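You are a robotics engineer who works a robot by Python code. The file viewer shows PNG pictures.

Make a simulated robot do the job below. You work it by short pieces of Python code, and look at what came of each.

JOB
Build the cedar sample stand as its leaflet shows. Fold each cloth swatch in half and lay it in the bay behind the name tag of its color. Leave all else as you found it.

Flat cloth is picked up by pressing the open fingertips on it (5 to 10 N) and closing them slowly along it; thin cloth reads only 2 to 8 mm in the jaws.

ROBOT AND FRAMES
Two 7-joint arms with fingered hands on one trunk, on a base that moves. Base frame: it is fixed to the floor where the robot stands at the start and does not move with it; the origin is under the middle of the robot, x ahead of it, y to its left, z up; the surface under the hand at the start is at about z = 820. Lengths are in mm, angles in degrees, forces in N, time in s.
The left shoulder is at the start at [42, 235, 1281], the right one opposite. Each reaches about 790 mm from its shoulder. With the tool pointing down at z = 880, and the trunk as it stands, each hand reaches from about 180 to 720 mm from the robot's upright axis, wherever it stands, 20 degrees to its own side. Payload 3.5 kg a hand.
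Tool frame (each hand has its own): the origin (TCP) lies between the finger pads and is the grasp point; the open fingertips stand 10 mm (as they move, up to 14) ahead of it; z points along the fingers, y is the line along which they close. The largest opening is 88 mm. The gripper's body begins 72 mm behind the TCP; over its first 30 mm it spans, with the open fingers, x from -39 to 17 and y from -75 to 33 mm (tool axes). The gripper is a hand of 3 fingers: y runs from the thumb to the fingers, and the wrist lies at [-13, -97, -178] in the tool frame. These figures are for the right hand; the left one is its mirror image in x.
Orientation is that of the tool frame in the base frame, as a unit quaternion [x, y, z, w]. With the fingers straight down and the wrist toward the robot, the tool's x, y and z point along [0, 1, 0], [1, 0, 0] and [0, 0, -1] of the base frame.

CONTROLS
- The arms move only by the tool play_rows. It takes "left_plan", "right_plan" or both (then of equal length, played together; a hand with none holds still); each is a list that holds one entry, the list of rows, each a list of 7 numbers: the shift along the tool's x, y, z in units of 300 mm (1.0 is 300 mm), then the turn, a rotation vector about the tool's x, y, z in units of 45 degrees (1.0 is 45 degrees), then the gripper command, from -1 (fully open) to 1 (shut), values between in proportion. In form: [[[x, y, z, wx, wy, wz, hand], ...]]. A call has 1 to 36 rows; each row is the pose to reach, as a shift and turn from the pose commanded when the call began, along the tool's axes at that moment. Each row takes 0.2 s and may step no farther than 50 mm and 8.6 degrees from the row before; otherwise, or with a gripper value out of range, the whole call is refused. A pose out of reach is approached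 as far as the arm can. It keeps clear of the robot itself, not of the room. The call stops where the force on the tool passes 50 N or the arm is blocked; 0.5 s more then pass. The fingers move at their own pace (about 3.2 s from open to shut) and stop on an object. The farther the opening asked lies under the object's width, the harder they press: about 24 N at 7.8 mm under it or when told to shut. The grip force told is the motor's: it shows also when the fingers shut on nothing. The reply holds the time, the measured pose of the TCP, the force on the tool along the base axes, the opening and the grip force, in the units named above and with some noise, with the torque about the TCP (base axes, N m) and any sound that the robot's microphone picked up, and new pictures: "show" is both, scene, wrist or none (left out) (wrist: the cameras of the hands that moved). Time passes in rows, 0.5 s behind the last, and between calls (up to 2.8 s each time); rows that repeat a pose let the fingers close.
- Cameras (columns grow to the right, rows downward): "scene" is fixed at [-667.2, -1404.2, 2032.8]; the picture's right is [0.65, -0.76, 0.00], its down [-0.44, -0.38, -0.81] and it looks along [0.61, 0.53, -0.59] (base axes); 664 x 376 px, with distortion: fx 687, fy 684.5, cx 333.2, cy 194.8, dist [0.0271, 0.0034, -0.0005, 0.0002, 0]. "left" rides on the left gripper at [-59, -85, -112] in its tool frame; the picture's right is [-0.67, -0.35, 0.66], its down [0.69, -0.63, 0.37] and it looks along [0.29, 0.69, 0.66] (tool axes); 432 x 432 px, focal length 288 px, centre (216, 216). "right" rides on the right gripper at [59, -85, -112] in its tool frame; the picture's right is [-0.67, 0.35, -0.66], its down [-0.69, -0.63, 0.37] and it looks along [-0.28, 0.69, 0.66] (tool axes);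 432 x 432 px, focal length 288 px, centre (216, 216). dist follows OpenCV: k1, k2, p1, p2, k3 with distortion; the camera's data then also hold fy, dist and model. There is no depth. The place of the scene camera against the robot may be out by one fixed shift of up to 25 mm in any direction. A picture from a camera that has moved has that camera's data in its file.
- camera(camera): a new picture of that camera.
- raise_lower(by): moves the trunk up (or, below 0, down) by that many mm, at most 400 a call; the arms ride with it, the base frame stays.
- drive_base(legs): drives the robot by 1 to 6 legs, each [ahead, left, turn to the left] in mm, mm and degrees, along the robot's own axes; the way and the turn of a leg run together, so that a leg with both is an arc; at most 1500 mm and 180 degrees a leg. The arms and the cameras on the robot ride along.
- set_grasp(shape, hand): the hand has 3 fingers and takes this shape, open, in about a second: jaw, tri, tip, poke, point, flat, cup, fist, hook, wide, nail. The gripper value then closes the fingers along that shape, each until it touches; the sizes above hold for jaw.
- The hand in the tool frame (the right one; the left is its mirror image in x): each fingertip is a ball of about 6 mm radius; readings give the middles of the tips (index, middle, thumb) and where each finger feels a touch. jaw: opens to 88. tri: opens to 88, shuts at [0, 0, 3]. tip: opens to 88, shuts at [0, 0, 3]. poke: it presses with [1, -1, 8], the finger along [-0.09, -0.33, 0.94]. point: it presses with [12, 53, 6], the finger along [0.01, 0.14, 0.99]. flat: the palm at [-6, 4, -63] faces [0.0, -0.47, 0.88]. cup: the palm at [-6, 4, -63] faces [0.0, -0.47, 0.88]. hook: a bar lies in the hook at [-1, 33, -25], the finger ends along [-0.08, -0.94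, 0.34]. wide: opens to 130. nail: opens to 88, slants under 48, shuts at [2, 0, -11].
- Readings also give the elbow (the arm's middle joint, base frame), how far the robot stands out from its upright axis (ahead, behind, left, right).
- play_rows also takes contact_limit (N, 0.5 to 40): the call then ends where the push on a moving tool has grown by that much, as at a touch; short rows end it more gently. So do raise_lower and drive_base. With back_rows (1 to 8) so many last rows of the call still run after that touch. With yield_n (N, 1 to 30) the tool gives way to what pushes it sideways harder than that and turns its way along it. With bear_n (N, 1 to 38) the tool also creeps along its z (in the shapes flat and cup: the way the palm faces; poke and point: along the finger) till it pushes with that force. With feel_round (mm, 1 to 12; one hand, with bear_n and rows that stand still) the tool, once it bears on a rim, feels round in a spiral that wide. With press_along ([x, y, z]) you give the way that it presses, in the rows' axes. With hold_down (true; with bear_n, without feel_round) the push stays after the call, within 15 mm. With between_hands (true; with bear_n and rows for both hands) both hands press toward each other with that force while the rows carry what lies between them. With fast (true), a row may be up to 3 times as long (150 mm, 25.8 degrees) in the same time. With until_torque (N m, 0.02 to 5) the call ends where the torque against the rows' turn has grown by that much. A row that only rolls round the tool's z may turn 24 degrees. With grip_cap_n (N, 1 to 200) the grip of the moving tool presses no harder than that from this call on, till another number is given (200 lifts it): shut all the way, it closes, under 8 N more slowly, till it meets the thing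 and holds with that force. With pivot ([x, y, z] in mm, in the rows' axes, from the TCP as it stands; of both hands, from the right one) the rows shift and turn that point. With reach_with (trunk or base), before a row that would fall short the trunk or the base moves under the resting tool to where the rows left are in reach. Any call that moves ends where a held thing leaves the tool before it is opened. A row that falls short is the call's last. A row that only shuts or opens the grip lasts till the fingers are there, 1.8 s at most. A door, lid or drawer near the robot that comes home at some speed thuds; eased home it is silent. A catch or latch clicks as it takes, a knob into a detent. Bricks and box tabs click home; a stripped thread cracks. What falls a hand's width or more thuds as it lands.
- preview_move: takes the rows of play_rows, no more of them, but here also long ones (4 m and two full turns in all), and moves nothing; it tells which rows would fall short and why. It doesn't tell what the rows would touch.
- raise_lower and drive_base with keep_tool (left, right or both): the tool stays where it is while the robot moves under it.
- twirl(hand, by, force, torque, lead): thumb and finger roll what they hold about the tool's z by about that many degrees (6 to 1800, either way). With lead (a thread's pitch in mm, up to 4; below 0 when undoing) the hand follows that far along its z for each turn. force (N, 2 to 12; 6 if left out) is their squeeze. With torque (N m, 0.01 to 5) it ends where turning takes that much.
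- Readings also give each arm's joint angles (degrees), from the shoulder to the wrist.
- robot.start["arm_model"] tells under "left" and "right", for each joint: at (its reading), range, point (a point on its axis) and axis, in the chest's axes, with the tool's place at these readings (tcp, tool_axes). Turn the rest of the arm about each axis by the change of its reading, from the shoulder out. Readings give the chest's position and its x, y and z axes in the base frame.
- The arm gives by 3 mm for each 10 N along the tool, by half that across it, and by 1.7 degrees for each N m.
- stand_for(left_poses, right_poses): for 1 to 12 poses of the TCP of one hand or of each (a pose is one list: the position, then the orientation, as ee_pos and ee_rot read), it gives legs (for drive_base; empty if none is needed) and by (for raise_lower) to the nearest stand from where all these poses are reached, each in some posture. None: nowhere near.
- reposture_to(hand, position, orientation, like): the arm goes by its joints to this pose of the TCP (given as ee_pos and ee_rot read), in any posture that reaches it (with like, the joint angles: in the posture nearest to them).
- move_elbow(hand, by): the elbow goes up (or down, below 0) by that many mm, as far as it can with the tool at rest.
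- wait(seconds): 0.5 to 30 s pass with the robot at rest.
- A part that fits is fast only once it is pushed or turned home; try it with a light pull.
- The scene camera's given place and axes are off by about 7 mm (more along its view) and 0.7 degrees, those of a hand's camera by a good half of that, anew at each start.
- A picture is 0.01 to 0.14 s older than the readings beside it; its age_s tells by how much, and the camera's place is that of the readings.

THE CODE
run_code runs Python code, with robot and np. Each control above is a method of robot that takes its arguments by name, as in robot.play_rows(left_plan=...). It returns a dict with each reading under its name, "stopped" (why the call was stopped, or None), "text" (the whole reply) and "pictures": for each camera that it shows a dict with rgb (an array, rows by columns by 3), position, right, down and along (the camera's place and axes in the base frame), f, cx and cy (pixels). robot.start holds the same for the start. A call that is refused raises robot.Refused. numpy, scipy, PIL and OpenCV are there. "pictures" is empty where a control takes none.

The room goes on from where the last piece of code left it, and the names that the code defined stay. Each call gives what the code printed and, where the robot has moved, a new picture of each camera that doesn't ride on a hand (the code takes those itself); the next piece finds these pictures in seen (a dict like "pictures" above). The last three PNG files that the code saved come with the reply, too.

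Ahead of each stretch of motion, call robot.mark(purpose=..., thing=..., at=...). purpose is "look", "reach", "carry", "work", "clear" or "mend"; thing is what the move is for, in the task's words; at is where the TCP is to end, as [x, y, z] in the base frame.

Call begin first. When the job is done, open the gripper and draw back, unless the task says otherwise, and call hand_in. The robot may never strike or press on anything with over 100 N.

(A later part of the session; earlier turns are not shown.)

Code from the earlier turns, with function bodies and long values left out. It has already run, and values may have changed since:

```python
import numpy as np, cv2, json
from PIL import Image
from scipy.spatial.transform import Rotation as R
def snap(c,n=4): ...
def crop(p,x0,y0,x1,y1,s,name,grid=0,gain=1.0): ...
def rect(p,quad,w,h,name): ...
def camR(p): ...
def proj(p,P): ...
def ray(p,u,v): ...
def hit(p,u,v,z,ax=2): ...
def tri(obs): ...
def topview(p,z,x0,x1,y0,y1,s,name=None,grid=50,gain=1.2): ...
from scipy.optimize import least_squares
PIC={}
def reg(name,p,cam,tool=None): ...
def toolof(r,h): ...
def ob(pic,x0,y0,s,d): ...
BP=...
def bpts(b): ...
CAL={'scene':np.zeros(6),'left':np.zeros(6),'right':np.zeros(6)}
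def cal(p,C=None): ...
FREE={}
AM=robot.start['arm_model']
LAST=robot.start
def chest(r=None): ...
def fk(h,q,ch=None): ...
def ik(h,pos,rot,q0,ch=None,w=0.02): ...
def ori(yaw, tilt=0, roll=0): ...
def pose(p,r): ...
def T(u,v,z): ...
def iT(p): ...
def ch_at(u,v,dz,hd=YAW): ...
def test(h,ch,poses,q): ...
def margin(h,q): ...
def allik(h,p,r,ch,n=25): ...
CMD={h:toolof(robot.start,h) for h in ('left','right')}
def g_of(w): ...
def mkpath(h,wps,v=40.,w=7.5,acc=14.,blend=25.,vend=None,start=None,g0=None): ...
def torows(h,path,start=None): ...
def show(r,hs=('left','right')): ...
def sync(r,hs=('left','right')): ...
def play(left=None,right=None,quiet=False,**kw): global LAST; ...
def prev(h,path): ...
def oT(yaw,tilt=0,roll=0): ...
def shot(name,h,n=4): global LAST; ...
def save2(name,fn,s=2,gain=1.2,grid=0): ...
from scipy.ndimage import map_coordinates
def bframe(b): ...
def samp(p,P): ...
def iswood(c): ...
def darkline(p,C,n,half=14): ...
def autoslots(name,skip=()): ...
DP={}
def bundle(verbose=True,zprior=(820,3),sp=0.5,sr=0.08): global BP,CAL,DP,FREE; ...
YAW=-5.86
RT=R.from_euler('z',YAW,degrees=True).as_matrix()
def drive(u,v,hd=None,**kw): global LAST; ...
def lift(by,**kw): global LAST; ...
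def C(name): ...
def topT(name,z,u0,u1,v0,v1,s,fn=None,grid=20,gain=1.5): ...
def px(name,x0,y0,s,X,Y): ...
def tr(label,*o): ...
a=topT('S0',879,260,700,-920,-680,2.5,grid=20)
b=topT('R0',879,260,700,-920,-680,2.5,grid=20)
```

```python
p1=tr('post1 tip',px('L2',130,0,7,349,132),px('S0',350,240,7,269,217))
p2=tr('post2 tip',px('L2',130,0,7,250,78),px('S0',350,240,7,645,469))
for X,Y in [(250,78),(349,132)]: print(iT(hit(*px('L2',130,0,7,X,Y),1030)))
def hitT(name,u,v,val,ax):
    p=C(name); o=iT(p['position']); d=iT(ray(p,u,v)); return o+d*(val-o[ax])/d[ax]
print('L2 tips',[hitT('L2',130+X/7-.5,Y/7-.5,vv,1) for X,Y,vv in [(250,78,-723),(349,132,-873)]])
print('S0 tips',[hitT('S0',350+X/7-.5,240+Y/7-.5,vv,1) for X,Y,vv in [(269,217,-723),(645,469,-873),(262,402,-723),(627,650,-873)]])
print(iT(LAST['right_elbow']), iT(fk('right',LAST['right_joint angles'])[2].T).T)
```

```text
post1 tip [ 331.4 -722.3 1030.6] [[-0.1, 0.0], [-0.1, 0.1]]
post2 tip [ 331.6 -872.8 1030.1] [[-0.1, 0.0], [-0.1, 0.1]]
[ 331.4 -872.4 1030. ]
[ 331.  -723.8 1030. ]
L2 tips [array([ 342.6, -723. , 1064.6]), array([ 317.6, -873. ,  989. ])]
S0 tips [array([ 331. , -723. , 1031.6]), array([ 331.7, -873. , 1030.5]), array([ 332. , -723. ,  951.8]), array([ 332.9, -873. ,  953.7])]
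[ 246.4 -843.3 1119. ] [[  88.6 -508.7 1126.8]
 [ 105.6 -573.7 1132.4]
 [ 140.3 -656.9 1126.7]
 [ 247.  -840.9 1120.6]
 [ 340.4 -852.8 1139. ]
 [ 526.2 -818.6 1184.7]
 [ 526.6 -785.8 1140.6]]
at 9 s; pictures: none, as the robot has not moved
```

```python
POSTS=[T(331.5,-722.5,1030.5),T(331.6,-872.8,1030.3)]
def segd(a,b,c,d):
    s=np.linspace(0,1,25)[:,None]; A=a+(b-a)*s; B=c+(d-c)*s
    return np.linalg.norm(A[:,None]-B[None],axis=2).min()
def clear(h,q,ch=None,posts=None):
    pts=fk(h,q,ch)[2]
    return min(segd(pts[i],pts[j],p,p-[0,0,180]) for p in (posts or POSTS) for i,j in ((2,3),(3,4),(4,5)))
def ikj(h,pos,rot,q0,j,val,ch=None):
    rg=np.array(AM[h]['range']); M=rot.as_matrix()
    def f(q):
        p,Rm,_=fk(h,q,ch); return np.r_[p-pos,200*R.from_matrix(Rm@M.T).as_rotvec(),1.0*(q[j]-val)]
    s=least_squares(f,np.clip(q0,rg[:,0]+1.1,rg[:,1]-1.1),bounds=(rg[:,0]+1,rg[:,1]-1))
    return s.x,np.linalg.norm(s.fun[:6])
def shifted(du,dv,dz=0):
    cp,cR=chest(); return cp+T(du,dv,dz),cR
def sweep(h,p,r,q,ch=None,vals=(-10,-30,-50,-70,-90,-110)):
    for val in vals:
        q,e=ikj(h,p,r,q,2,val,ch); print('  ',np.round(q),round(e,1),'elbow',np.round(iT(fk(h,q,ch)[2][3])),'clear',round(clear(h,q,ch)))
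qR=np.array(LAST['right_joint angles'])
for i,dv in [(0,0),(1,0),(2,-100),(3,-100)]:
    print('d',i); sweep('right',T(531,-723-50*i,873),oT(90),qR,shifted(0,dv))
    print(' pos'); sweep('right',T(531,-723-50*i,873),oT(90),np.array([51,59,-32,52,-115,117,49.]),shifted(0,dv),(-50,-70,-90,-110))
```

```text
d 0
   [  41.   57.  -10.   71.  137. -122.  -40.] 0.0 elbow [ 260. -802. 1008.] clear 53
   [  46.   67.  -30.   71.  143. -105.  -51.] 0.0 elbow [ 256. -824. 1054.] clear 39
   [ 55.  74. -50.  72. 151. -94. -60.] 0.0 elbow [ 260. -831. 1094.] clear 58
   [ 66.  78. -70.  72. 159. -86. -69.] 0.0 elbow [ 267. -830. 1127.] clear 83
   [ 76.  80. -85.  74. 163. -80. -74.] 5.0 elbow [ 272. -827. 1152.] clear 103
   [ 84.  81. -97.  78. 163. -73. -76.] 15.1 elbow [ 273. -824. 1172.] clear 119
 pos
   [ 55.  74. -50.  72. -85.  94.  63.] 0.0 elbow [ 260. -831. 1094.] clear 58
   [ 66.  78. -70.  72. -71.  86.  61.] 0.0 elbow [ 267. -830. 1127.] clear 83
   [ 79.  79. -90.  73. -58.  80.  58.] 0.0 elbow [ 276. -824. 1156.] clear 107
   [  91.   78. -110.   72.  -46.   76.   53.] 0.0 elbow [ 288. -812. 1182.] clear 130
d 1
   [  44.   59.  -10.   60.  140. -127.  -46.] 0.0 elbow [ 265. -806. 1023.] clear 36
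   [  48.   68.  -30.   61.  147. -112.  -56.] 0.0 elbow [ 260. -823. 1060.] clear 31
   [  56.   74.  -50.   61.  156. -102.  -65.] 0.0 elbow [ 262. -830. 1094.] clear 53
   [ 65.  77. -69.  62. 163. -95. -72.] 1.4 elbow [ 267. -830. 1122.] clear 76
   [ 71.  80. -79.  67. 163. -87. -75.] 11.7 elbow [ 266. -831. 1141.] clear 91
   [ 79.  82. -91.  71. 163. -80. -78.] 22.3 elbow [ 265. -830. 1163.] clear 107
 pos
   [ 56.  74. -50.  61. -88. 102.  51.] 0.0 elbow [ 262. -830. 1094.] clear 53
   [ 66.  77. -70.  61. -73.  95.  50.] 0.0 elbow [ 269. -829. 1123.] clear 77
   [ 77.  78. -90.  62. -60.  90.  47.] 0.0 elbow [ 278. -823. 1149.] clear 99
   [  88.   77. -110.   61.  -47.   86.   42.] 0.0 elbow [ 289. -813. 1171.] clear 120
d 2
   [  41.   57.  -10.   71.  137. -122.  -40.] 0.0 elbow [ 260. -902. 1008.] clear 45
   [  46.   67.  -30.   71.  143. -105.  -51.] 0.0 elbow [ 256. -924. 1054.] clear 67
   [ 55.  74. -50.  72. 151. -94. -60.] 0.0 elbow [ 260. -931. 1094.] clear 88
   [ 66.  78. -70.  72. 159. -86. -69.] 0.0 elbow [ 267. -930. 1127.] clear 106
   [ 76.  80. -85.  74. 163. -80. -74.] 5.0 elbow [ 272. -927. 1152.] clear 119
   [ 84.  81. -97.  78. 163. -73. -76.] 15.1 elbow [ 273. -924. 1172.] clear 127
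 pos
   [ 55.  74. -50.  72. -85.  94.  63.] 0.0 elbow [ 260. -931. 1094.] clear 88
   [ 66.  78. -70.  72. -71.  86.  61.] 0.0 elbow [ 267. -930. 1127.] clear 106
   [ 79.  79. -90.  73. -58.  80.  58.] 0.0 elbow [ 276. -924. 1156.] clear 122
   [  91.   78. -110.   72.  -46.   76.   53.] 0.0 elbow [ 288. -912. 1182.] clear 136
d 3
   [  44.   59.  -10.   60.  140. -127.  -46.] 0.0 elbow [ 265. -906. 1023.] clear 57
   [  48.   68.  -30.   61.  147. -112.  -56.] 0.0 elbow [ 260. -923. 1060.] clear 77
   [  56.   74.  -50.   61.  156. -102.  -65.] 0.0 elbow [ 262. -930. 1094.] clear 95
   [ 65.  77. -69.  62. 163. -95. -72.] 1.4 elbow [ 267. -930. 1122.] clear 111
   [ 71.  80. -79.  67. 163. -87. -75.] 11.7 elbow [ 266. -931. 1141.] clear 122
   [ 79.  82. -91.  71. 163. -80. -78.] 22.3 elbow [ 265. -930. 1163.] clear 132
 pos
   [ 56.  74. -50.  61. -88. 102.  51.] 0.0 elbow [ 262. -930. 1094.] clear 95
   [ 66.  77. -70.  61. -73.  95.  50.] 0.0 elbow [ 269. -929. 1123.] clear 111
   [ 77.  78. -90.  62. -60.  90.  47.] 0.0 elbow [ 278. -923. 1149.] clear 125
   [  88.   77. -110.   61.  -47.   86.   42.] 0.0 elbow [ 289. -913. 1171.] clear 138
at 9 s; pictures: none, as the robot has not moved
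```

```python
def ch_model(u,v,dz,hd=0):
    # dz<=0: trunk lowered from the start height
    f=-dz/130.; pitch=2.3+7.0*f
    Rz=R.from_euler('z',YAW+hd,degrees=True)
    return T(u,v,0)+Rz.apply([-15.2+36.1*f,0,1263.2-131.7*f]),(Rz*R.from_euler('y',pitch,degrees=True)).as_matrix()
def follow(h,path,q,ch=None,posts=None,every=1):
    for i,(p,r,g) in enumerate(path):
        q,e=ik(h,p,r,q,ch)
        if i%every==0 or i==len(path)-1: print('   ',np.round(iT(p)),np.round(q),round(e,1),'elbow',np.round(iT(fk(h,q,ch)[2][3])),'clear',round(clear(h,q,ch,posts)))
    return q
follow('right',mkpath('right',[(T(531,-723,873),oT(90))]),qR)
for roll in (-15,15):
    print('roll',roll); sweep('right',T(531,-773,873),oT(90,0,roll),qR,vals=(-30,-50,-70,-90))
for dz,u,v in [(-70,32,-338),(-70,45,-400),(-30,45,-420)]:
    for nm,p in (('d0',T(531,-723,873)),('d1',T(531,-773,873)),('s0',T(474,-119,890))):
        print(dz,u,v,nm); sweep('right',p,oT(90),qR,ch_model(u,v,dz),vals=(-30,-50,-70))
```

```text
[ 518. -724.  992.] [  54.   77.  -29.   78.  156. -115.  -36.] 0.0 elbow [ 249. -839. 1113.] clear 98
    [ 520. -724.  970.] [  52.   75.  -28.   78.  154. -113.  -39.] 0.0 elbow [ 249. -838. 1101.] clear 84
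    [ 524. -724.  938.] [  49.   73.  -28.   76.  150. -111.  -42.] 0.0 elbow [ 251. -834. 1084.] clear 64
    [ 527. -723.  906.] [  47.   70.  -28.   74.  146. -109.  -46.] 0.0 elbow [ 253. -829. 1067.] clear 47
    [ 530. -723.  884.] [  46.   68.  -28.   73.  144. -108.  -49.] 0.0 elbow [ 255. -825. 1055.] clear 40
    [ 531. -723.  873.] [  46.   66.  -28.   71.  143. -107.  -50.] 0.0 elbow [ 256. -822. 1049.] clear 38
roll -15
   [ 38.  77. -30.  75. 145. -87. -75.] 0.0 elbow [ 212. -852. 1077.] clear 32
   [ 48.  84. -50.  76. 154. -78. -84.] 0.0 elbow [ 218. -854. 1114.] clear 56
   [ 61.  87. -70.  76. 162. -72. -91.] 0.0 elbow [ 226. -851. 1142.] clear 74
   [ 71.  88. -84.  79. 163. -66. -94.] 8.5 elbow [ 231. -848. 1162.] clear 87
roll 15
   [  60.   57.  -30.   38.  153. -141.  -38.] 0.0 elbow [ 318. -776. 1059.] clear 59
   [  65.   61.  -50.   38.  162. -130.  -48.] 0.0 elbow [ 318. -783. 1079.] clear 76
   [  66.   65.  -60.   44.  163. -121.  -52.] 9.2 elbow [ 310. -793. 1092.] clear 81
   [  69.   69.  -69.   51.  163. -111.  -56.] 19.6 elbow [ 303. -803. 1109.] clear 87
-70 32 -338 d0
   [  43.   58.  -30.   60.  136. -104.  -59.] 0.0 elbow [ 259. -798. 1082.] clear 63
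   [ 50.  65. -50.  61. 146. -93. -67.] 0.0 elbow [ 264. -809. 1118.] clear 78
   [ 60.  68. -70.  61. 157. -85. -75.] 0.0 elbow [ 274. -810. 1149.] clear 102
-70 32 -338 d1
   [  47.   58.  -30.   47.  139. -111.  -65.] 0.0 elbow [ 269. -795. 1092.] clear 59
   [  52.   63.  -50.   48.  151. -102.  -73.] 0.0 elbow [ 273. -803. 1119.] clear 75
   [ 60.  66. -70.  48. 162. -95. -80.] 0.0 elbow [ 280. -804. 1144.] clear 96
-70 32 -338 s0
   [ 62. -15. -30.  55.  69. -87. -13.] 0.0 elbow [ 304. -435. 1032.] clear 264
   [ 70.  -6. -50.  55.  85. -74. -10.] 0.0 elbow [ 338. -461. 1060.] clear 245
   [ 80.  -0. -70.  56. 101. -59. -11.] 0.0 elbow [ 363. -473. 1104.] clear 245
-70 45 -400 d0
   [ 40.  57. -30.  75. 131. -97. -50.] 0.0 elbow [ 260. -862. 1070.] clear 29
   [ 48.  65. -50.  76. 139. -83. -59.] 0.0 elbow [ 269. -876. 1115.] clear 66
   [ 59.  70. -70.  76. 149. -74. -68.] 0.0 elbow [ 281. -877. 1153.] clear 98
-70 45 -400 d1
   [  40.   60.  -30.   67.  136. -101.  -57.] 0.0 elbow [ 258. -869. 1081.] clear 38
   [ 48.  67. -50.  68. 145. -89. -66.] 0.0 elbow [ 265. -880. 1120.] clear 72
   [ 58.  71. -70.  68. 155. -80. -74.] 0.0 elbow [ 276. -881. 1155.] clear 100
-70 45 -400 s0
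   [ 74. -22. -34.  35.  72. -72. -18.] 3.5 elbow [ 316. -452. 1081.] clear 237
   [ 80. -19. -50.  32.  88. -65. -19.] 0.0 elbow [ 328. -453. 1101.] clear 239
   [ 87. -16. -70.  32. 108. -57. -20.] 0.0 elbow [ 339. -457. 1122.] clear 241
-30 45 -420 d0
   [ 38.  49. -30.  69. 124. -95. -54.] 0.0 elbow [ 261. -855. 1085.] clear 40
   [ 46.  57. -50.  69. 134. -82. -62.] 0.0 elbow [ 271. -872. 1126.] clear 73
   [ 55.  62. -70.  69. 145. -72. -70.] 0.0 elbow [ 286. -876. 1165.] clear 105
-30 45 -420 d1
   [ 39.  52. -30.  61. 129. -99. -60.] 0.0 elbow [ 260. -864. 1097.] clear 47
   [ 46.  59. -50.  61. 140. -87. -68.] 0.0 elbow [ 268. -878. 1133.] clear 80
   [ 55.  63. -70.  62. 152. -78. -76.] 0.0 elbow [ 281. -881. 1167.] clear 108
-30 45 -420 s0
   [ 71. -22. -44.  30.  77. -59. -26.] 25.9 elbow [ 303. -473. 1118.] clear 245
   [ 76. -22. -55.  26.  89. -54. -27.] 22.1 elbow [ 305. -466. 1134.] clear 254
   [ 82. -22. -71.  22. 109. -49. -31.] 20.0 elbow [ 305. -458. 1148.] clear 263
at 9 s; pictures: none, as the robot has not moved
```

```python
robot.mark(purpose='reach',thing='first divider',at=T(531,-723,872).tolist())
r=play(right=mkpath('right',[(T(531,-723,950),oT(90))]))
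print('elbow',iT(r['right_elbow']),'clear',clear('right',r['right_joint angles']))
r=robot.move_elbow(hand='right',by=60); LAST=r; show(r,['right'])
print('elbow',iT(r['right_elbow']),'clear',clear('right',r['right_joint angles']))
follow('right',mkpath('right',[(T(531,-723,872),oT(90))]),np.array(r['right_joint angles']))
shot('R4','right'); shot('S1','scene'); shot('L4','left',2)
save2('R4','a.png')
crop(PIC['S1'],330,170,500,376,5,'b.png',10,1.5)
crop(PIC['L4'],0,0,260,200,4,'c.png',0,1.3)
```

```text
t 10.1 stopped: None
  right T [ 533.  -722.3  948.6] yaw 90.01 zax [-0.002  0.002 -1.   ] F [-1.5 -1.   0.8] Tq [ 0.   -0.11  0.09] w 28.6 gf 0.0 q [  52.   72.  -29.   75.  151. -113.  -41.]
   right joints allow a turn about the tool's z of [160.0, -20.0]
elbow [ 258.4 -833.  1088. ] clear 72.44503049945165
t 11.1 stopped: None
  right T [ 532.9 -722.1  948.8] yaw 90.02 zax [ 0.  0. -1.] F [-1.9 -1.8 -2.5] Tq [ 0.21 -0.13 -0.06] w 28.6 gf 0.0 q [ 67.  82. -57.  76. 160. -98. -54.]
elbow [ 255.9 -838.3 1142. ] clear 113.12366969275108
    [ 531. -723.  937.] [ 65.  81. -57.  75. 159. -97. -56.] 0.0 elbow [ 258. -836. 1137.] clear 104
    [ 531. -723.  911.] [ 63.  79. -57.  75. 157. -94. -59.] 0.0 elbow [ 259. -835. 1125.] clear 89
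    [ 531. -723.  885.] [ 60.  78. -57.  73. 155. -92. -62.] 0.0 elbow [ 261. -834. 1113.] clear 74
    [ 531. -723.  872.] [ 59.  77. -57.  73. 154. -90. -63.] 0.0 elbow [ 262. -832. 1106.] clear 67
at 11 s; pictures: scene, a.png, b.png, c.png
```

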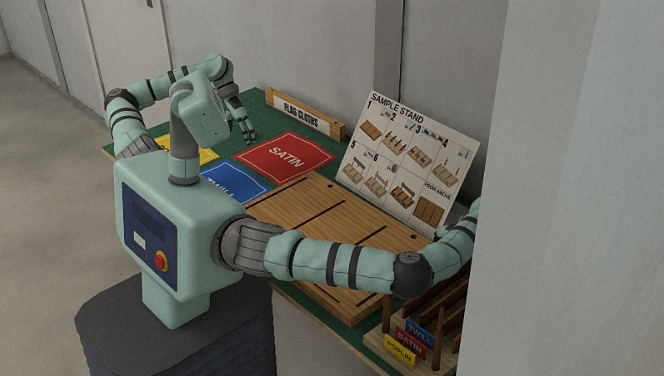

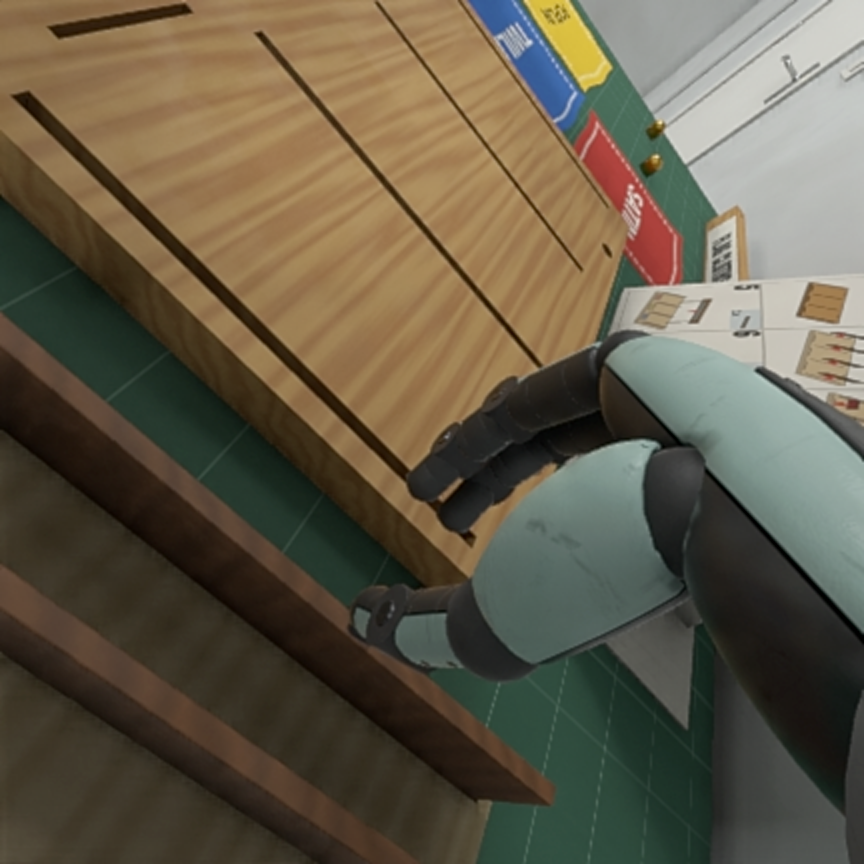

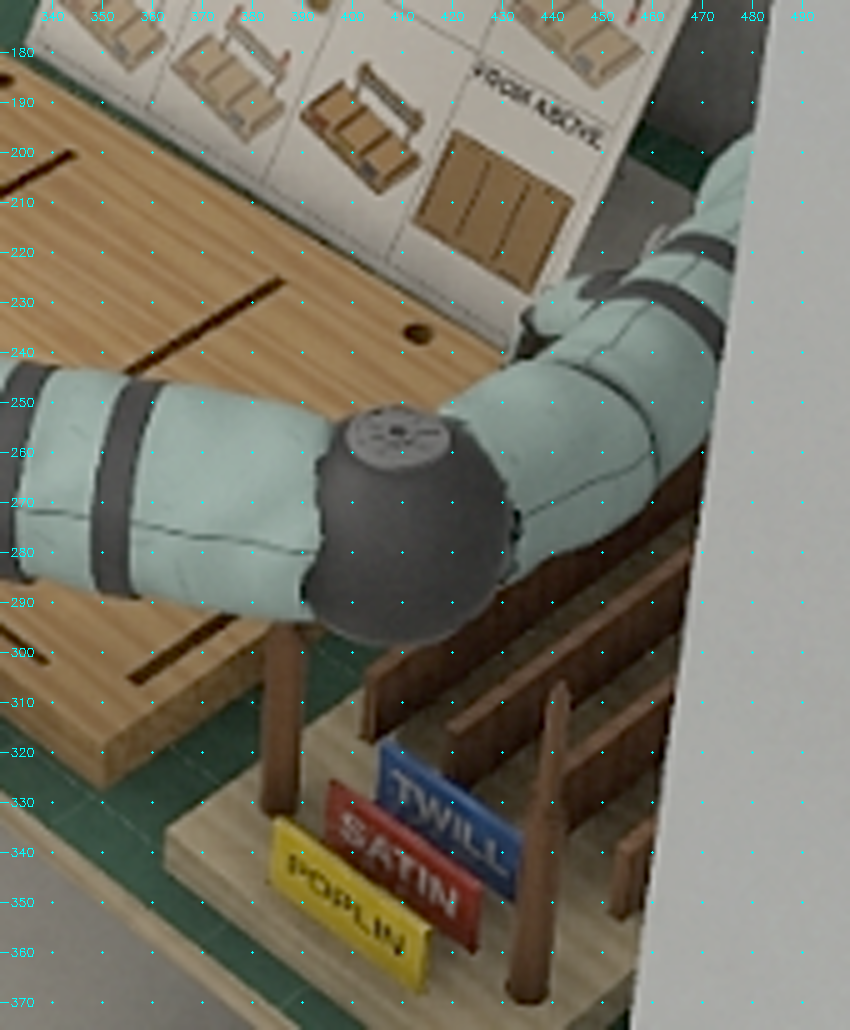

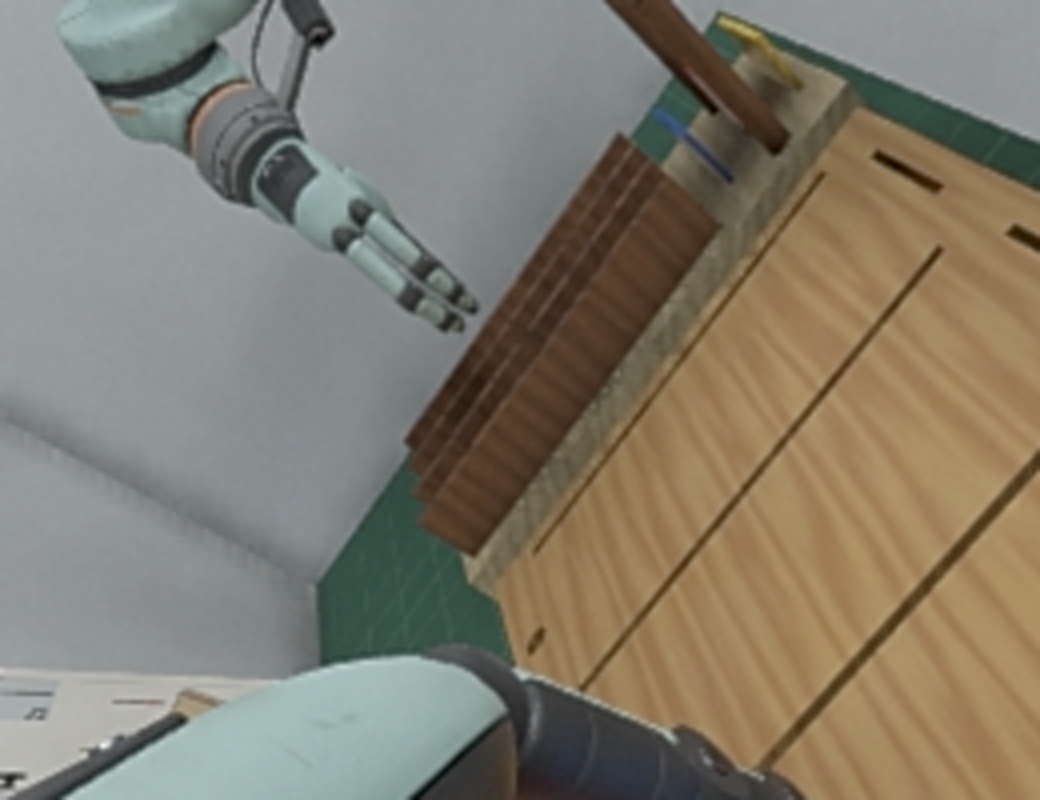

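```python
sync(LAST)
autoslots('R4'); 
ob('R3',150,330,9,dict(d1br=(824,648),d1bl=(845,575)))
ob('R2',90,340,9,dict(d1br=(700,488),d1bl=(724,427)))
ob('L2',130,0,7,dict(d1bl=(104,1092),p1t=(349,132),p2t=(250,78)))
ob('S0',350,240,7,dict(p1t=(269,217),p2t=(645,469)))
ob('R4',0,0,2,dict(d1br=(552.5,805.5),d1bl=(555,789)))
bundle()
zt=FREE['d1br'][2]
def edges(name,z,u_list,v0,v1):
    p=C(name); out=[]
    for u in u_list:
        t=np.arange(v0,v1,.2); c=samp(p,np.array([T(u,v,z) for v in t]))
        if c is None: continue
        g=c[:,0]; d=np.gradient(g); 
        from scipy.signal import find_peaks
        pk=find_peaks(np.abs(d),height=0.8,distance=10)[0]
        print(name,u,[(round(t[i],1),round(d[i],1)) for i in pk])
for n in ('R2','R3','R4'): edges(n,zt,[460,520,560,660],-785,-712)
a=topT('R4',zt,400,700,-820,-680,3,grid=20); b=topT('R3',zt,400,700,-820,-680,3,grid=20)
Image.fromarray(np.hstack([a,b])).save('a.png')
```

```text
R4 {'s1': (6, 10.5, -0.91), 's2': (21, 7.9, -0.92), 's3': (23, 8.0, -0.65), 's4': (19, 8.5, -0.45), 'hL': (16.1, [-0.3, -1.1, -0.0])}
{'bx': (434.12, 0.6), 'by': (-417.86, 0.54), 'yaw': (-5.84, 0.07), 'zt': (850.69, 1.72), 'zb': (819.54, 1.75), 'W': (272.64, 0.49), 'D': (179.5, 0.37), 'pitch': (168.05, 0.22), 'sf': (-141.15, 0.38), 'sb': (140.28, 0.39), 'tx': (-162.25, 0.38), 'tw': (45.7, 0.19), 'hx': (159.49, 0.48), 'hy': (168.19, 0.42)}
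centre T [ 474.5 -371.4  850.7]
scene [10.97 -2.69  1.52  0.33 -0.68  0.18] [3.36 2.85 3.29 0.07 0.1  0.07]
left [ 1.25 -0.76  1.75  0.27 -0.27  0.03] [1.27 0.92 1.28 0.07 0.08 0.07]
right [-0.62 -1.68 -3.52 -0.14 -0.07 -0.46] [1.24 1.05 1.33 0.07 0.06 0.06]
{'bBL': [522.1, 183.4, 821.8], 'bwBL': [507.6, 165.4, 820.3], 'd1bl': [671.7, -719.8, 888.0], 'd1br': [670.9, -727.1, 889.0], 'lfBL': [697.1, -154.9, 822.4], 'p1t': [331.6, -722.6, 1030.7], 'p2t': [331.8, -873.1, 1030.2], 'rBR': [796.3, -64.5, 822.1], 'rwBR': [779.8, -48.3, 820.7], 'rwFR': [561.8, -49.9, 820.9], 'sgFRb': [865.8, 0.9, 819.7], 'sgHR': [877.0, 33.2, 879.5], 'yBR': [516.5, 207.2, 820.1]}
{'L0': [0.0, -0.16, -0.17, 0.03, 0.0, -0.01], 'L1': [-0.02, 0.1, -0.14, -0.0, 0.0, 0.0], 'L2': [0.11, -0.13, 0.28, 0.01, -0.0, -0.01], 'L3': [-0.04, 0.16, 0.08, -0.01, -0.02, 0.02], 'R0': [-0.14, -0.0, -0.12, -0.01, -0.05, 0.01], 'R1': [-0.02, -0.05, 0.15, 0.03, -0.01, -0.06], 'R2': [-0.16, 0.13, -0.22, -0.01, 0.01, 0.02], 'R3': [0.25, 0.05, -0.0, -0.03, 0.03, -0.0], 'R4': [0.04, -0.19, 0.1, 0.01, 0.01, 0.0]}
rms 0.20848777730282306 []
R2 520 [(np.float64(-781.8), np.float64(-1.1)), (np.float64(-777.0), np.float64(5.3)), (np.float64(-770.0), np.float64(-1.6)), (np.float64(-737.2), np.float64(-1.7)), (np.float64(-727.4), np.float64(5.8)), (np.float64(-721.4), np.float64(-1.1)), (np.float64(-719.4), np.float64(4.6))]
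R2 560 [(np.float64(-782.4), np.float64(-1.3)), (np.float64(-777.2), np.float64(6.1)), (np.float64(-770.0), np.float64(-2.0)), (np.float64(-737.4), np.float64(-2.9)), (np.float64(-727.2), np.float64(5.2)), (np.float64(-719.8), np.float64(4.6))]
R3 520 [(np.float64(-783.4), np.float64(-2.4)), (np.float64(-781.0), np.float64(1.6)), (np.float64(-777.0), np.float64(6.0)), (np.float64(-769.6), np.float64(-5.0)), (np.float64(-741.4), np.float64(-2.7)), (np.float64(-727.4), np.float64(5.4)), (np.float64(-720.0), np.float64(4.9)), (np.float64(-716.4), np.float64(-8.6)), (np.float64(-713.6), np.float64(1.6))]
R3 560 [(np.float64(-783.4), np.float64(-3.0)), (np.float64(-781.4), np.float64(0.8)), (np.float64(-779.4), np.float64(1.4)), (np.float64(-776.8), np.float64(6.2)), (np.float64(-769.6), np.float64(-3.9)), (np.float64(-741.6), np.float64(-2.7)), (np.float64(-727.2), np.float64(5.3)), (np.float64(-719.8), np.float64(5.3)), (np.float64(-716.4), np.float64(-9.3))]
R4 520 [(np.float64(-784.2), np.float64(-5.1)), (np.float64(-780.4), np.float64(1.0)), (np.float64(-777.0), np.float64(6.0)), (np.float64(-769.6), np.float64(-6.2)), (np.float64(-744.6), np.float64(-4.4)), (np.float64(-727.2), np.float64(5.9)), (np.float64(-721.8), np.float64(-0.9)), (np.float64(-719.8), np.float64(-3.8)), (np.float64(-715.2), np.float64(-1.1)), (np.float64(-712.6), np.float64(-1.2))]
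R4 560 [(np.float64(-784.4), np.float64(-4.6)), (np.float64(-780.4), np.float64(1.4)), (np.float64(-777.0), np.float64(6.0)), (np.float64(-769.4), np.float64(-4.7)), (np.float64(-744.4), np.float64(-3.7)), (np.float64(-727.4), np.float64(4.1)), (np.float64(-724.0), np.float64(8.0)), (np.float64(-718.6), np.float64(-3.6)), (np.float64(-715.8), np.float64(-4.7))]
at 11 s; pictures: a.png
```

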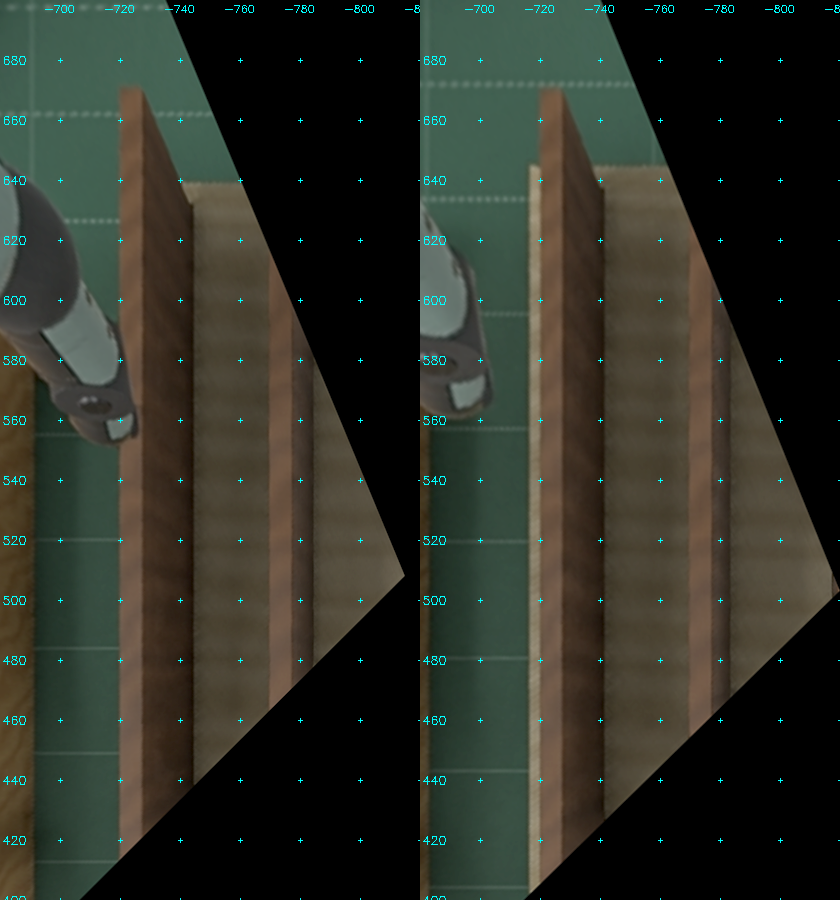

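```python
def hold(h,g,n=1): return [(CMD[h][0],CMD[h][1],g)]*n
def tips(h): print(h,'tips',LAST[h+'_fingertips'],[ (k,v) for k,v in LAST.items() if 'touch' in k or 'feel' in k])
pth=mkpath('right',[(T(531,-723.6,873),oT(90))],v=25,acc=10)
r=play(right=pth+[(pth[-1][0],pth[-1][1],1.0)]*3)
print(r['text'])
print('clear',clear('right',r['right_joint angles']))
shot('R5','right'); save2('R5','a.png',gain=1.5)
```

```text
t 15.1 stopped: None
  right T [ 530.6 -724.2  872.9] yaw 90.13 zax [-0.002  0.002 -1.   ] F [-2.5 -0.8 -0.6] Tq [-0.05 -0.25 -0.27] w 2.2 gf 24.0 q [ 60.  77. -58.  74. 155. -90. -64.]
   left_mean force [-0.6, 1.32, -0.54]
   right_mean force [-0.69, -0.24, 0.6]
   right_touch [[4.1, 4.9, 3.7], [-8.4, 5.4, 2.5], [-0.1, -3.6, 2.0]]
   right joints allow a turn about the tool's z of [60.0, -40.0]
time_s: 15.1
left_ee_pos: [460.8, -46.3, 1010.8]
left_ee_rot: [0.999, -0.051, 0.0, -0.003]
left_wrist_force: [-0.7, 1.3, -0.6]
left_mean force: [-0.6, 1.32, -0.54]
left_torque: [0.01, -0.14, -0.12]
left_gripper_width: 87.5
left_gripper_force: 0.1
left_shape: jaw
left_fingertips: [[-4.9, 49.0, 1.7], [9.2, 50.0, 3.0], [-0.1, -50.3, 1.4]]
left_joint angles: [42.9, 87.7, -20.2, 100.5, 157.3, -102.3, -32.0]
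left_elbow: [223.0, 165.0, 1136.0]
right_ee_pos: [453.9, -774.6, 872.9]
right_ee_rot: [0.05, 0.999, 0.001, -0.001]
right_wrist_force: [-2.6, -0.5, -0.6]
right_mean force: [-0.69, -0.24, 0.6]
right_torque: [-0.07, -0.24, -0.27]
right_gripper_width: 2.2
right_gripper_force: 24.0
right_shape: jaw
right_fingertips: [[4.7, 7.8, 3.0], [-9.2, 7.7, 3.7], [0.1, -6.7, 1.8]]
right_touch: [[4.1, 4.9, 3.7], [-8.4, 5.4, 2.5], [-0.1, -3.6, 2.0]]
right_joint angles: [59.6, 77.3, -58.1, 73.7, 154.7, -90.1, -63.5]
right_elbow: [172.0, -858.0, 1110.0]
right joints allow a turn about the tool's z of: [60.0, -40.0]
trunk travel left (down, up): [-208.0, 246.0]
robot x, y, heading: [-2.9, -339.8, -6.1]
stands out: [570.0, 230.0, 590.0, 560.0]
chest position: [19.5, -341.1, 1130.0]
chest axes: [[0.9806, -0.1076, -0.1639], [0.1091, 0.994, 0.0], [0.1629, -0.0179, 0.9865]]
clear 69.83458464033016
at 15 s; pictures: scene, a.png
```

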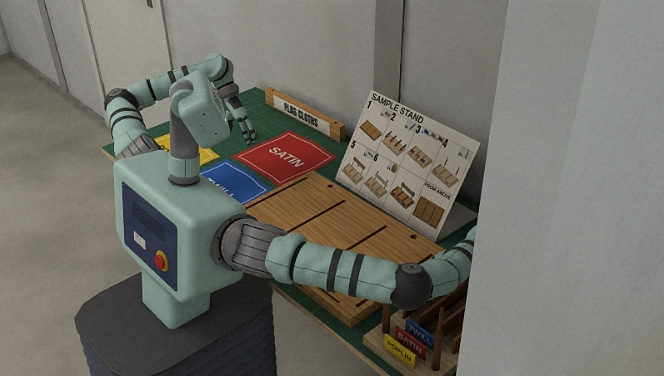

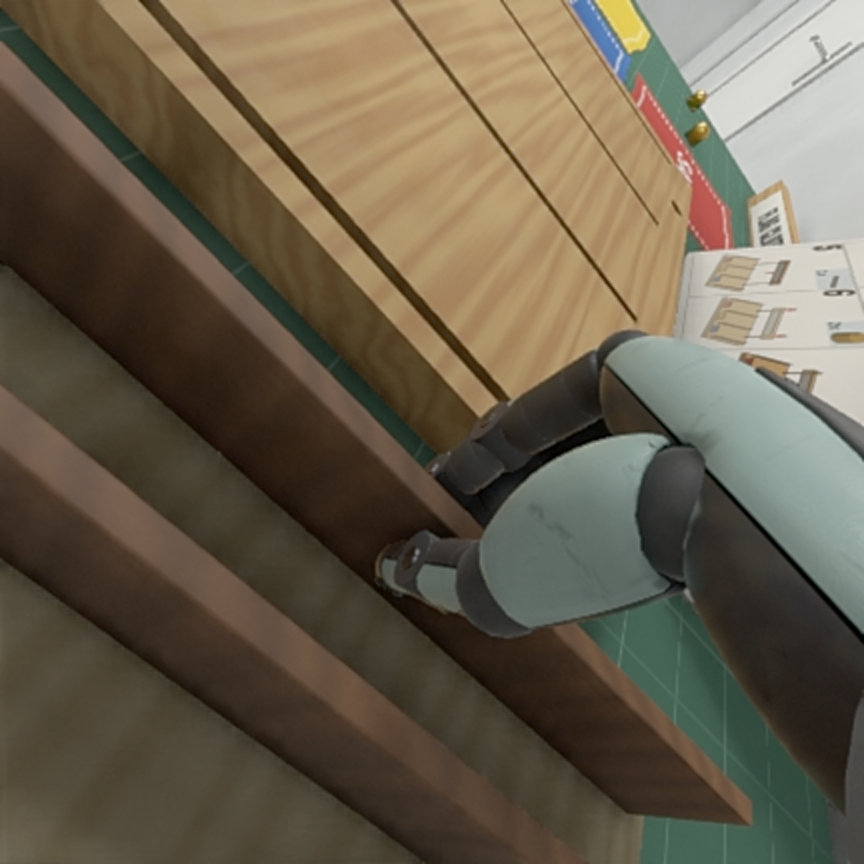

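```python
def slot(i):
    P=bpts(BP); return iT((P[f's{i}f']+P[f's{i}b'])/2)
def tslot(i):
    P=bpts(BP); return iT((P[f't{i}l']+P[f't{i}r'])/2)
print([slot(i) for i in range(1,5)],[tslot(i) for i in range(1,4)])
CMD['right']=(T(530.8,-724.0,873),CMD['right'][1])
s=slot(1)
pth=mkpath('right',[(T(530.8,-724,945),),(T(520,-620,960),),(T(s[0],s[1]-40,935),),(T(s[0],s[1],915),)],blend=20)
q=follow('right',pth,np.array(LAST['right_joint angles']))
prev('right',pth)
```

```text
[array([ 474. , -119.3,  850.7]), array([ 474. , -287.3,  850.7]), array([ 474.1, -455.4,  850.7]), array([ 474.2, -623.4,  850.7])] [array([ 312.2, -203.4,  850.7]), array([ 312.3, -371.4,  850.7]), array([ 312.3, -539.5,  850.7])]
    [ 531. -724.  886.] [ 61.  78. -58.  73. 156. -91. -62.] 0.0 elbow [ 261. -834. 1115.] clear 76
    [ 531. -724.  912.] [ 63.  80. -58.  75. 157. -94. -59.] 0.0 elbow [ 259. -836. 1127.] clear 91
    [ 530. -717.  942.] [ 66.  81. -58.  77. 159. -96. -55.] 0.0 elbow [ 257. -837. 1141.] clear 109
    [ 527. -683.  951.] [ 67.  82. -58.  83. 156. -92. -51.] 0.0 elbow [ 258. -836. 1145.] clear 117
    [ 523. -645.  956.] [ 69.  81. -58.  89. 153. -87. -46.] 0.0 elbow [ 263. -833. 1146.] clear 123
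    [ 519. -607.  959.] [ 70.  79. -58.  94. 149. -83. -41.] 0.0 elbow [ 272. -828. 1145.] clear 128
    [ 515. -570.  957.] [ 72.  76. -59.  98. 145. -79. -36.] 0.0 elbow [ 285. -820. 1141.] clear 129
    [ 511. -532.  955.] [ 74.  73. -60. 101. 140. -76. -31.] 0.0 elbow [ 300. -808. 1137.] clear 123
    [ 507. -494.  953.] [ 76.  69. -62. 103. 135. -73. -26.] 0.0 elbow [ 317. -794. 1134.] clear 115
    [ 504. -456.  951.] [ 79.  64. -64. 104. 131. -70. -20.] 0.0 elbow [ 335. -775. 1130.] clear 108
    [ 500. -418.  949.] [ 81.  59. -65. 105. 126. -68. -15.] 0.0 elbow [ 353. -754. 1128.] clear 99
    [ 496. -380.  947.] [ 83.  54. -67. 104. 122. -66. -10.] 0.0 elbow [ 370. -728. 1126.] clear 98
    [ 492. -342.  945.] [ 86.  48. -69. 102. 118. -65.  -6.] 0.0 elbow [ 385. -700. 1125.] clear 105
    [ 488. -304.  943.] [ 88.  42. -71.  99. 115. -63.  -2.] 0.0 elbow [ 398. -669. 1124.] clear 119
    [ 485. -266.  941.] [ 90.  36. -72.  95. 113. -62.   1.] 0.0 elbow [ 407. -636. 1124.] clear 138
    [ 481. -228.  939.] [ 92.  29. -73.  91. 111. -62.   3.] 0.0 elbow [ 413. -601. 1123.] clear 160
    [ 477. -190.  937.] [ 94.  23. -74.  85. 110. -61.   5.] 0.0 elbow [ 414. -564. 1123.] clear 182
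    [ 474. -154.  931.] [ 96.  16. -74.  78. 110. -61.   4.] 0.0 elbow [ 411. -528. 1120.] clear 202
    [ 474. -131.  921.] [ 96.  11. -74.  72. 109. -60.   3.] 0.0 elbow [ 406. -503. 1113.] clear 214
    [ 474. -119.  915.] [ 96.   8. -74.  69. 109. -60.   2.] 0.0 elbow [ 403. -490. 1109.] clear 221
right 20 every row is in reach
right fingertips at the last pose, as now bent (base frame): [[456.0, -159.0, 915.0], [468.0, -160.0, 915.0], [458.0, -173.0, 916.0]]
at 15 s; pictures: scene
```

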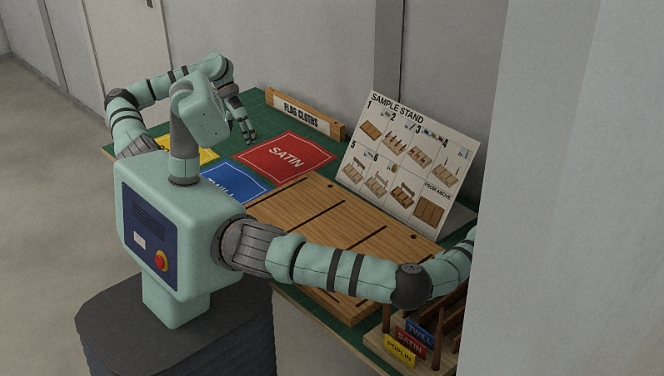

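```python
robot.mark(purpose='carry',thing='first divider',at=T(s[0],s[1],915).tolist())
pl=mkpath('left',[(T(465,65,995),oT(-90))],v=12)
r=play(right=pth,left=pl)
shot('R6','right'); shot('L6','left'); save2('R6','a.png',gain=1.5); save2('L6','b.png',gain=1.3)
```

```text
t 20.1 stopped: None
  left T [464.8  64.3 995.3] yaw -89.99 zax [ 0.002 -0.002 -1.   ] F [-0.3  0.7 -0.1] Tq [-0.   -0.05 -0.26] w 87.5 gf 0.1 q [  37.   90.  -18.   91.  162. -107.  -42.]
  right T [ 473.7 -119.2  918.5] yaw 90.02 zax [-0.002 -0.    -1.   ] F [-0.7 -2.9 -1.1] Tq [0.12 0.06 0.02] w 1.9 gf 23.8 q [ 96.   9. -74.  70. 109. -60.   2.]
   right_touch [[3.9, 4.6, 3.3], [-8.5, 5.0, 2.9], [-0.2, -3.2, 3.2]]
   left joints allow a turn about the tool's z of [0.0, -80.0]
   right joints allow a turn about the tool's z of [70.0, -40.0]
at 20 s; pictures: scene, a.png, b.png
```

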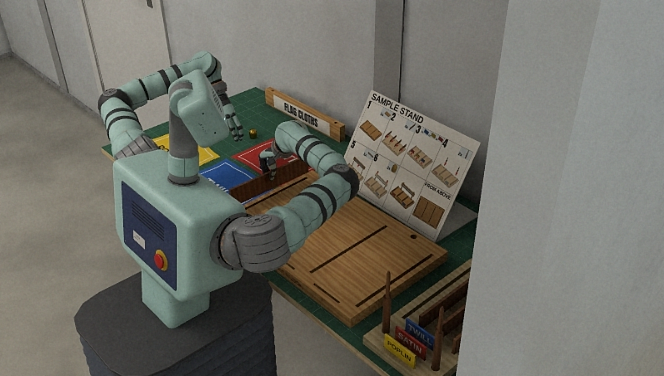

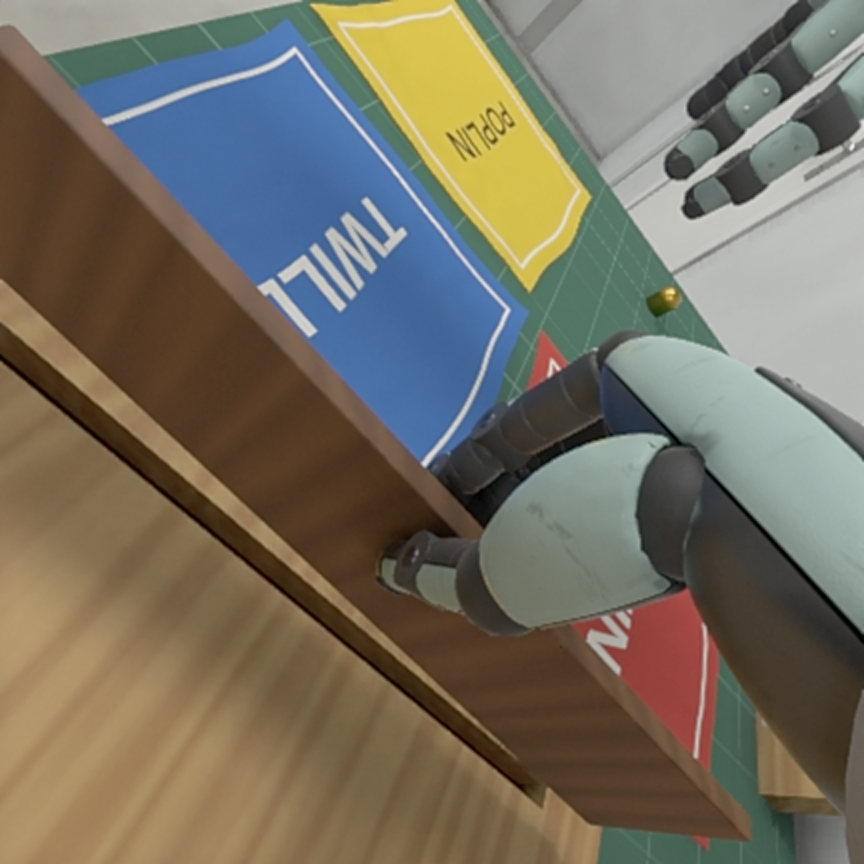

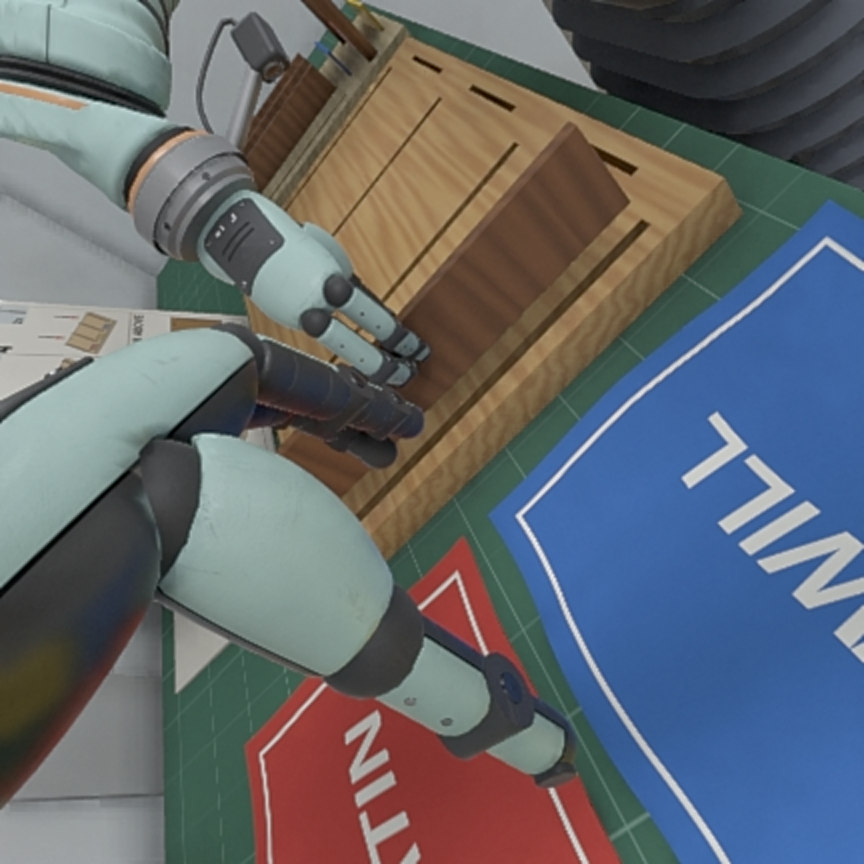

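```python
print(LAST['chest position'],LAST['trunk travel left (down, up)'])
print(iT(PIC['R6']['position']-PIC['R6']['tool'][1].apply([59,-85,-112])), iT(PIC['R5']['position']-PIC['R5']['tool'][1].apply([59,-85,-112])))
def boxedges(dim):
    h=np.array(dim)/2; E=[]
    for a in range(3):
        b,c=(a+1)%3,(a+2)%3
        for sb in(-1,1):
            for sc in(-1,1):
                A=np.zeros(3);A[a]=-h[a];A[b]=sb*h[b];A[c]=sc*h[c];B=A.copy();B[a]=h[a]
                n1=np.zeros(3);n1[b]=sb;n2=np.zeros(3);n2[c]=sc;E.append((A,B,n1,n2))
    return E
def imgprof(p,uv,n,t):
    q=uv+t[:,None]*n; H,W=p['rgb'].shape[:2]
    if q.min()<0.5 or q[:,0].max()>W-1.5 or q[:,1].max()>H-1.5: return None
    return np.stack([map_coordinates(p['rgb'][...,c],[q[:,1],q[:,0]],order=1,output=float) for c in range(3)],1)
def isbrown(c): return c[0]>25 and c[0]>1.17*c[1] and c[0]<1.95*c[1] and c[1]>1.03*c[2] and c[0]<165
def fitbox(names,c0,R0_,dim,iscol=isbrown,free_dim=(),srch=(9,5,3,2),zmin=None,fn=None,prior=(5,3),step=6,s=2):
    c=np.array(c0,float); Rm=R0_; dim=np.array(dim,float); cams={n:C(n) for n in names}; fd=list(free_dim)
    for sr in srch:
        M=[]
        for n,p in cams.items():
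            for ei,(A,B,n1,n2) in enumerate(boxedges(dim)):
                mid=c+Rm.apply((A+B)/2); vd=p['position']-mid; vd/=np.linalg.norm(vd)
                f1,f2=Rm.apply(n1)@vd,Rm.apply(n2)@vd
                if f1<=0 and f2<=0: continue
                sil=min(f1,f2)<=0
                N=max(3,int(np.linalg.norm(B-A)/step))
                for a in (np.arange(N)+.5)/N:
                    X=c+Rm.apply(A+(B-A)*a)
                    if zmin is not None and X[2]<zmin: continue
                    if (X-p['position'])@p['along']<20: continue
                    uv=proj(p,X); d=proj(p,X+Rm.apply(B-A)*1e-3)-uv; d/=np.linalg.norm(d); nn=np.array([-d[1],d[0]])
                    inner=proj(p,X-0.5*Rm.apply(n1+n2))-uv
                    if nn@inner>0: nn=-nn
                    t=np.arange(-sr-2,sr+2.01,.25); pr=imgprof(p,uv,nn,t)
                    if pr is None: continue
                    g=np.linalg.norm(np.gradient(pr,axis=0),axis=1); best=None
                    for i in range(8,len(t)-8):
                        if g[i]>=g[i-1] and g[i]>g[i+1] and g[i]>1.2 and iscol(pr[i-7]) and (sil or iscol(pr[i+7])):
                            sc=g[i]**.5*np.exp(-.5*(t[i]/sr)**2)
                            if best is None or sc>best[0]: best=(sc,i)
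                    if best:
                        i=best[1]; w=np.clip(g[i-5:i+6]-.5*g[i],0,None); te=(w*t[i-5:i+6]).sum()/w.sum()
                        M.append((n,ei,a,uv+nn*te,nn))
        grp={n:[m for m in M if m[0]==n] for n in cams}
        def res(x):
            dd=dim.copy(); dd[fd]+=x[6:]; E=boxedges(dd); Rr=R.from_rotvec(np.radians(x[3:6]))*Rm; r=[]
            for n,l in grp.items():
                if not l: continue
                X=c+x[:3]+Rr.apply(np.array([E[m[1]][0]+(E[m[1]][1]-E[m[1]][0])*m[2] for m in l]))
                r.append(((proj(cams[n],X)-np.array([m[3] for m in l]))*np.array([m[4] for m in l])).sum(1))
            r.append((c+x[:3]-c0)/prior[0]*.4); r.append(np.degrees((Rr*R0_.inv()).as_rotvec())/prior[1]*.4); r.append(x[6:]/20)
            return np.concatenate(r)
        so=least_squares(res,np.zeros(6+len(fd)),loss='cauchy',f_scale=max(.4,sr/6)); x=so.x
        c=c+x[:3]; Rm=R.from_rotvec(np.radians(x[3:6]))*Rm; dim[fd]+=x[6:]
    sd=0.4*np.sqrt(np.diag(np.linalg.pinv(so.jac.T@so.jac)))
    print('box c',np.array2string(iT(c),precision=2),'rot(T)',np.array2string(np.degrees(R.from_matrix(RT.T@Rm.as_matrix()).as_rotvec()),precision=2),'dim',np.array2string(dim,precision=2),'n',{n:len(l) for n,l in grp.items()},'med',round(float(np.median(np.abs(so.fun))),2),'sd',np.array2string(sd,precision=2))
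    if fn:
        ims=[]
        for n,p in cams.items():
            a=np.ascontiguousarray(cv2.resize((255*(p['rgb']/255.)**(1/1.5)).astype(np.uint8),None,fx=s,fy=s,interpolation=cv2.INTER_CUBIC))
            for A,B,_,_ in boxedges(dim):
                X=c+Rm.apply(A+(B-A)*np.linspace(0,1,30)[:,None]); X=X[(X-p['position'])@p['along']>20]
                if len(X)>1: cv2.polylines(a,[np.round(((proj(p,X)+.5)*s-.5)*8).astype(np.int32)],False,(0,255,255),1,cv2.LINE_AA,3)
            for m in grp[n]: cv2.circle(a,tuple(np.round((m[3]+.5)*s-.5).astype(int).tolist()),1,(255,0,255),-1)
            ims.append(a)
        hh=max(a.shape[0] for a in ims); Image.fromarray(np.hstack([np.pad(a,((0,hh-a.shape[0]),(0,0),(0,0))) for a in ims])).save(fn)
    return c,Rm,dim
RTr=R.from_matrix(RT)
tr('front bottom left',px('L6',0,0,2,630,201),px('L6',0,0,2,630,201)) if False else None
print(hitT('L6',314.5,100,-115.5,1),hitT('L6',289.5,63.5,-115.5,1),hitT('R6',295,412,-123,1),hitT('R6',375,420,-123,1))
cD,RD,dD=fitbox(['R6','L6'],T(474,-119,903),RTr,[280,7.5,60],free_dim=(0,1,2),fn='a.png')
```

```text
[20.0, -338.7, 1130.3] [-208.0, 246.0]
[ 473.8 -119.9  917.9] [ 530.7 -724.8  872.6]
[ 335.4 -115.5  874.3] [ 335.1 -115.5  930.2] [ 628.8 -123.   864.9] [ 627.5 -123.   928.2]
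box c [ 476.55 -119.31  904.92] rot(T) [-0.44  0.5  -1.96] dim [280.15   7.23  59.29] n {'R6': 135, 'L6': 99} med 0.13 sd [0.19 0.04 0.08 0.09 0.05 0.04 0.39 0.07 0.14]
at 20 s; pictures: a.png
```

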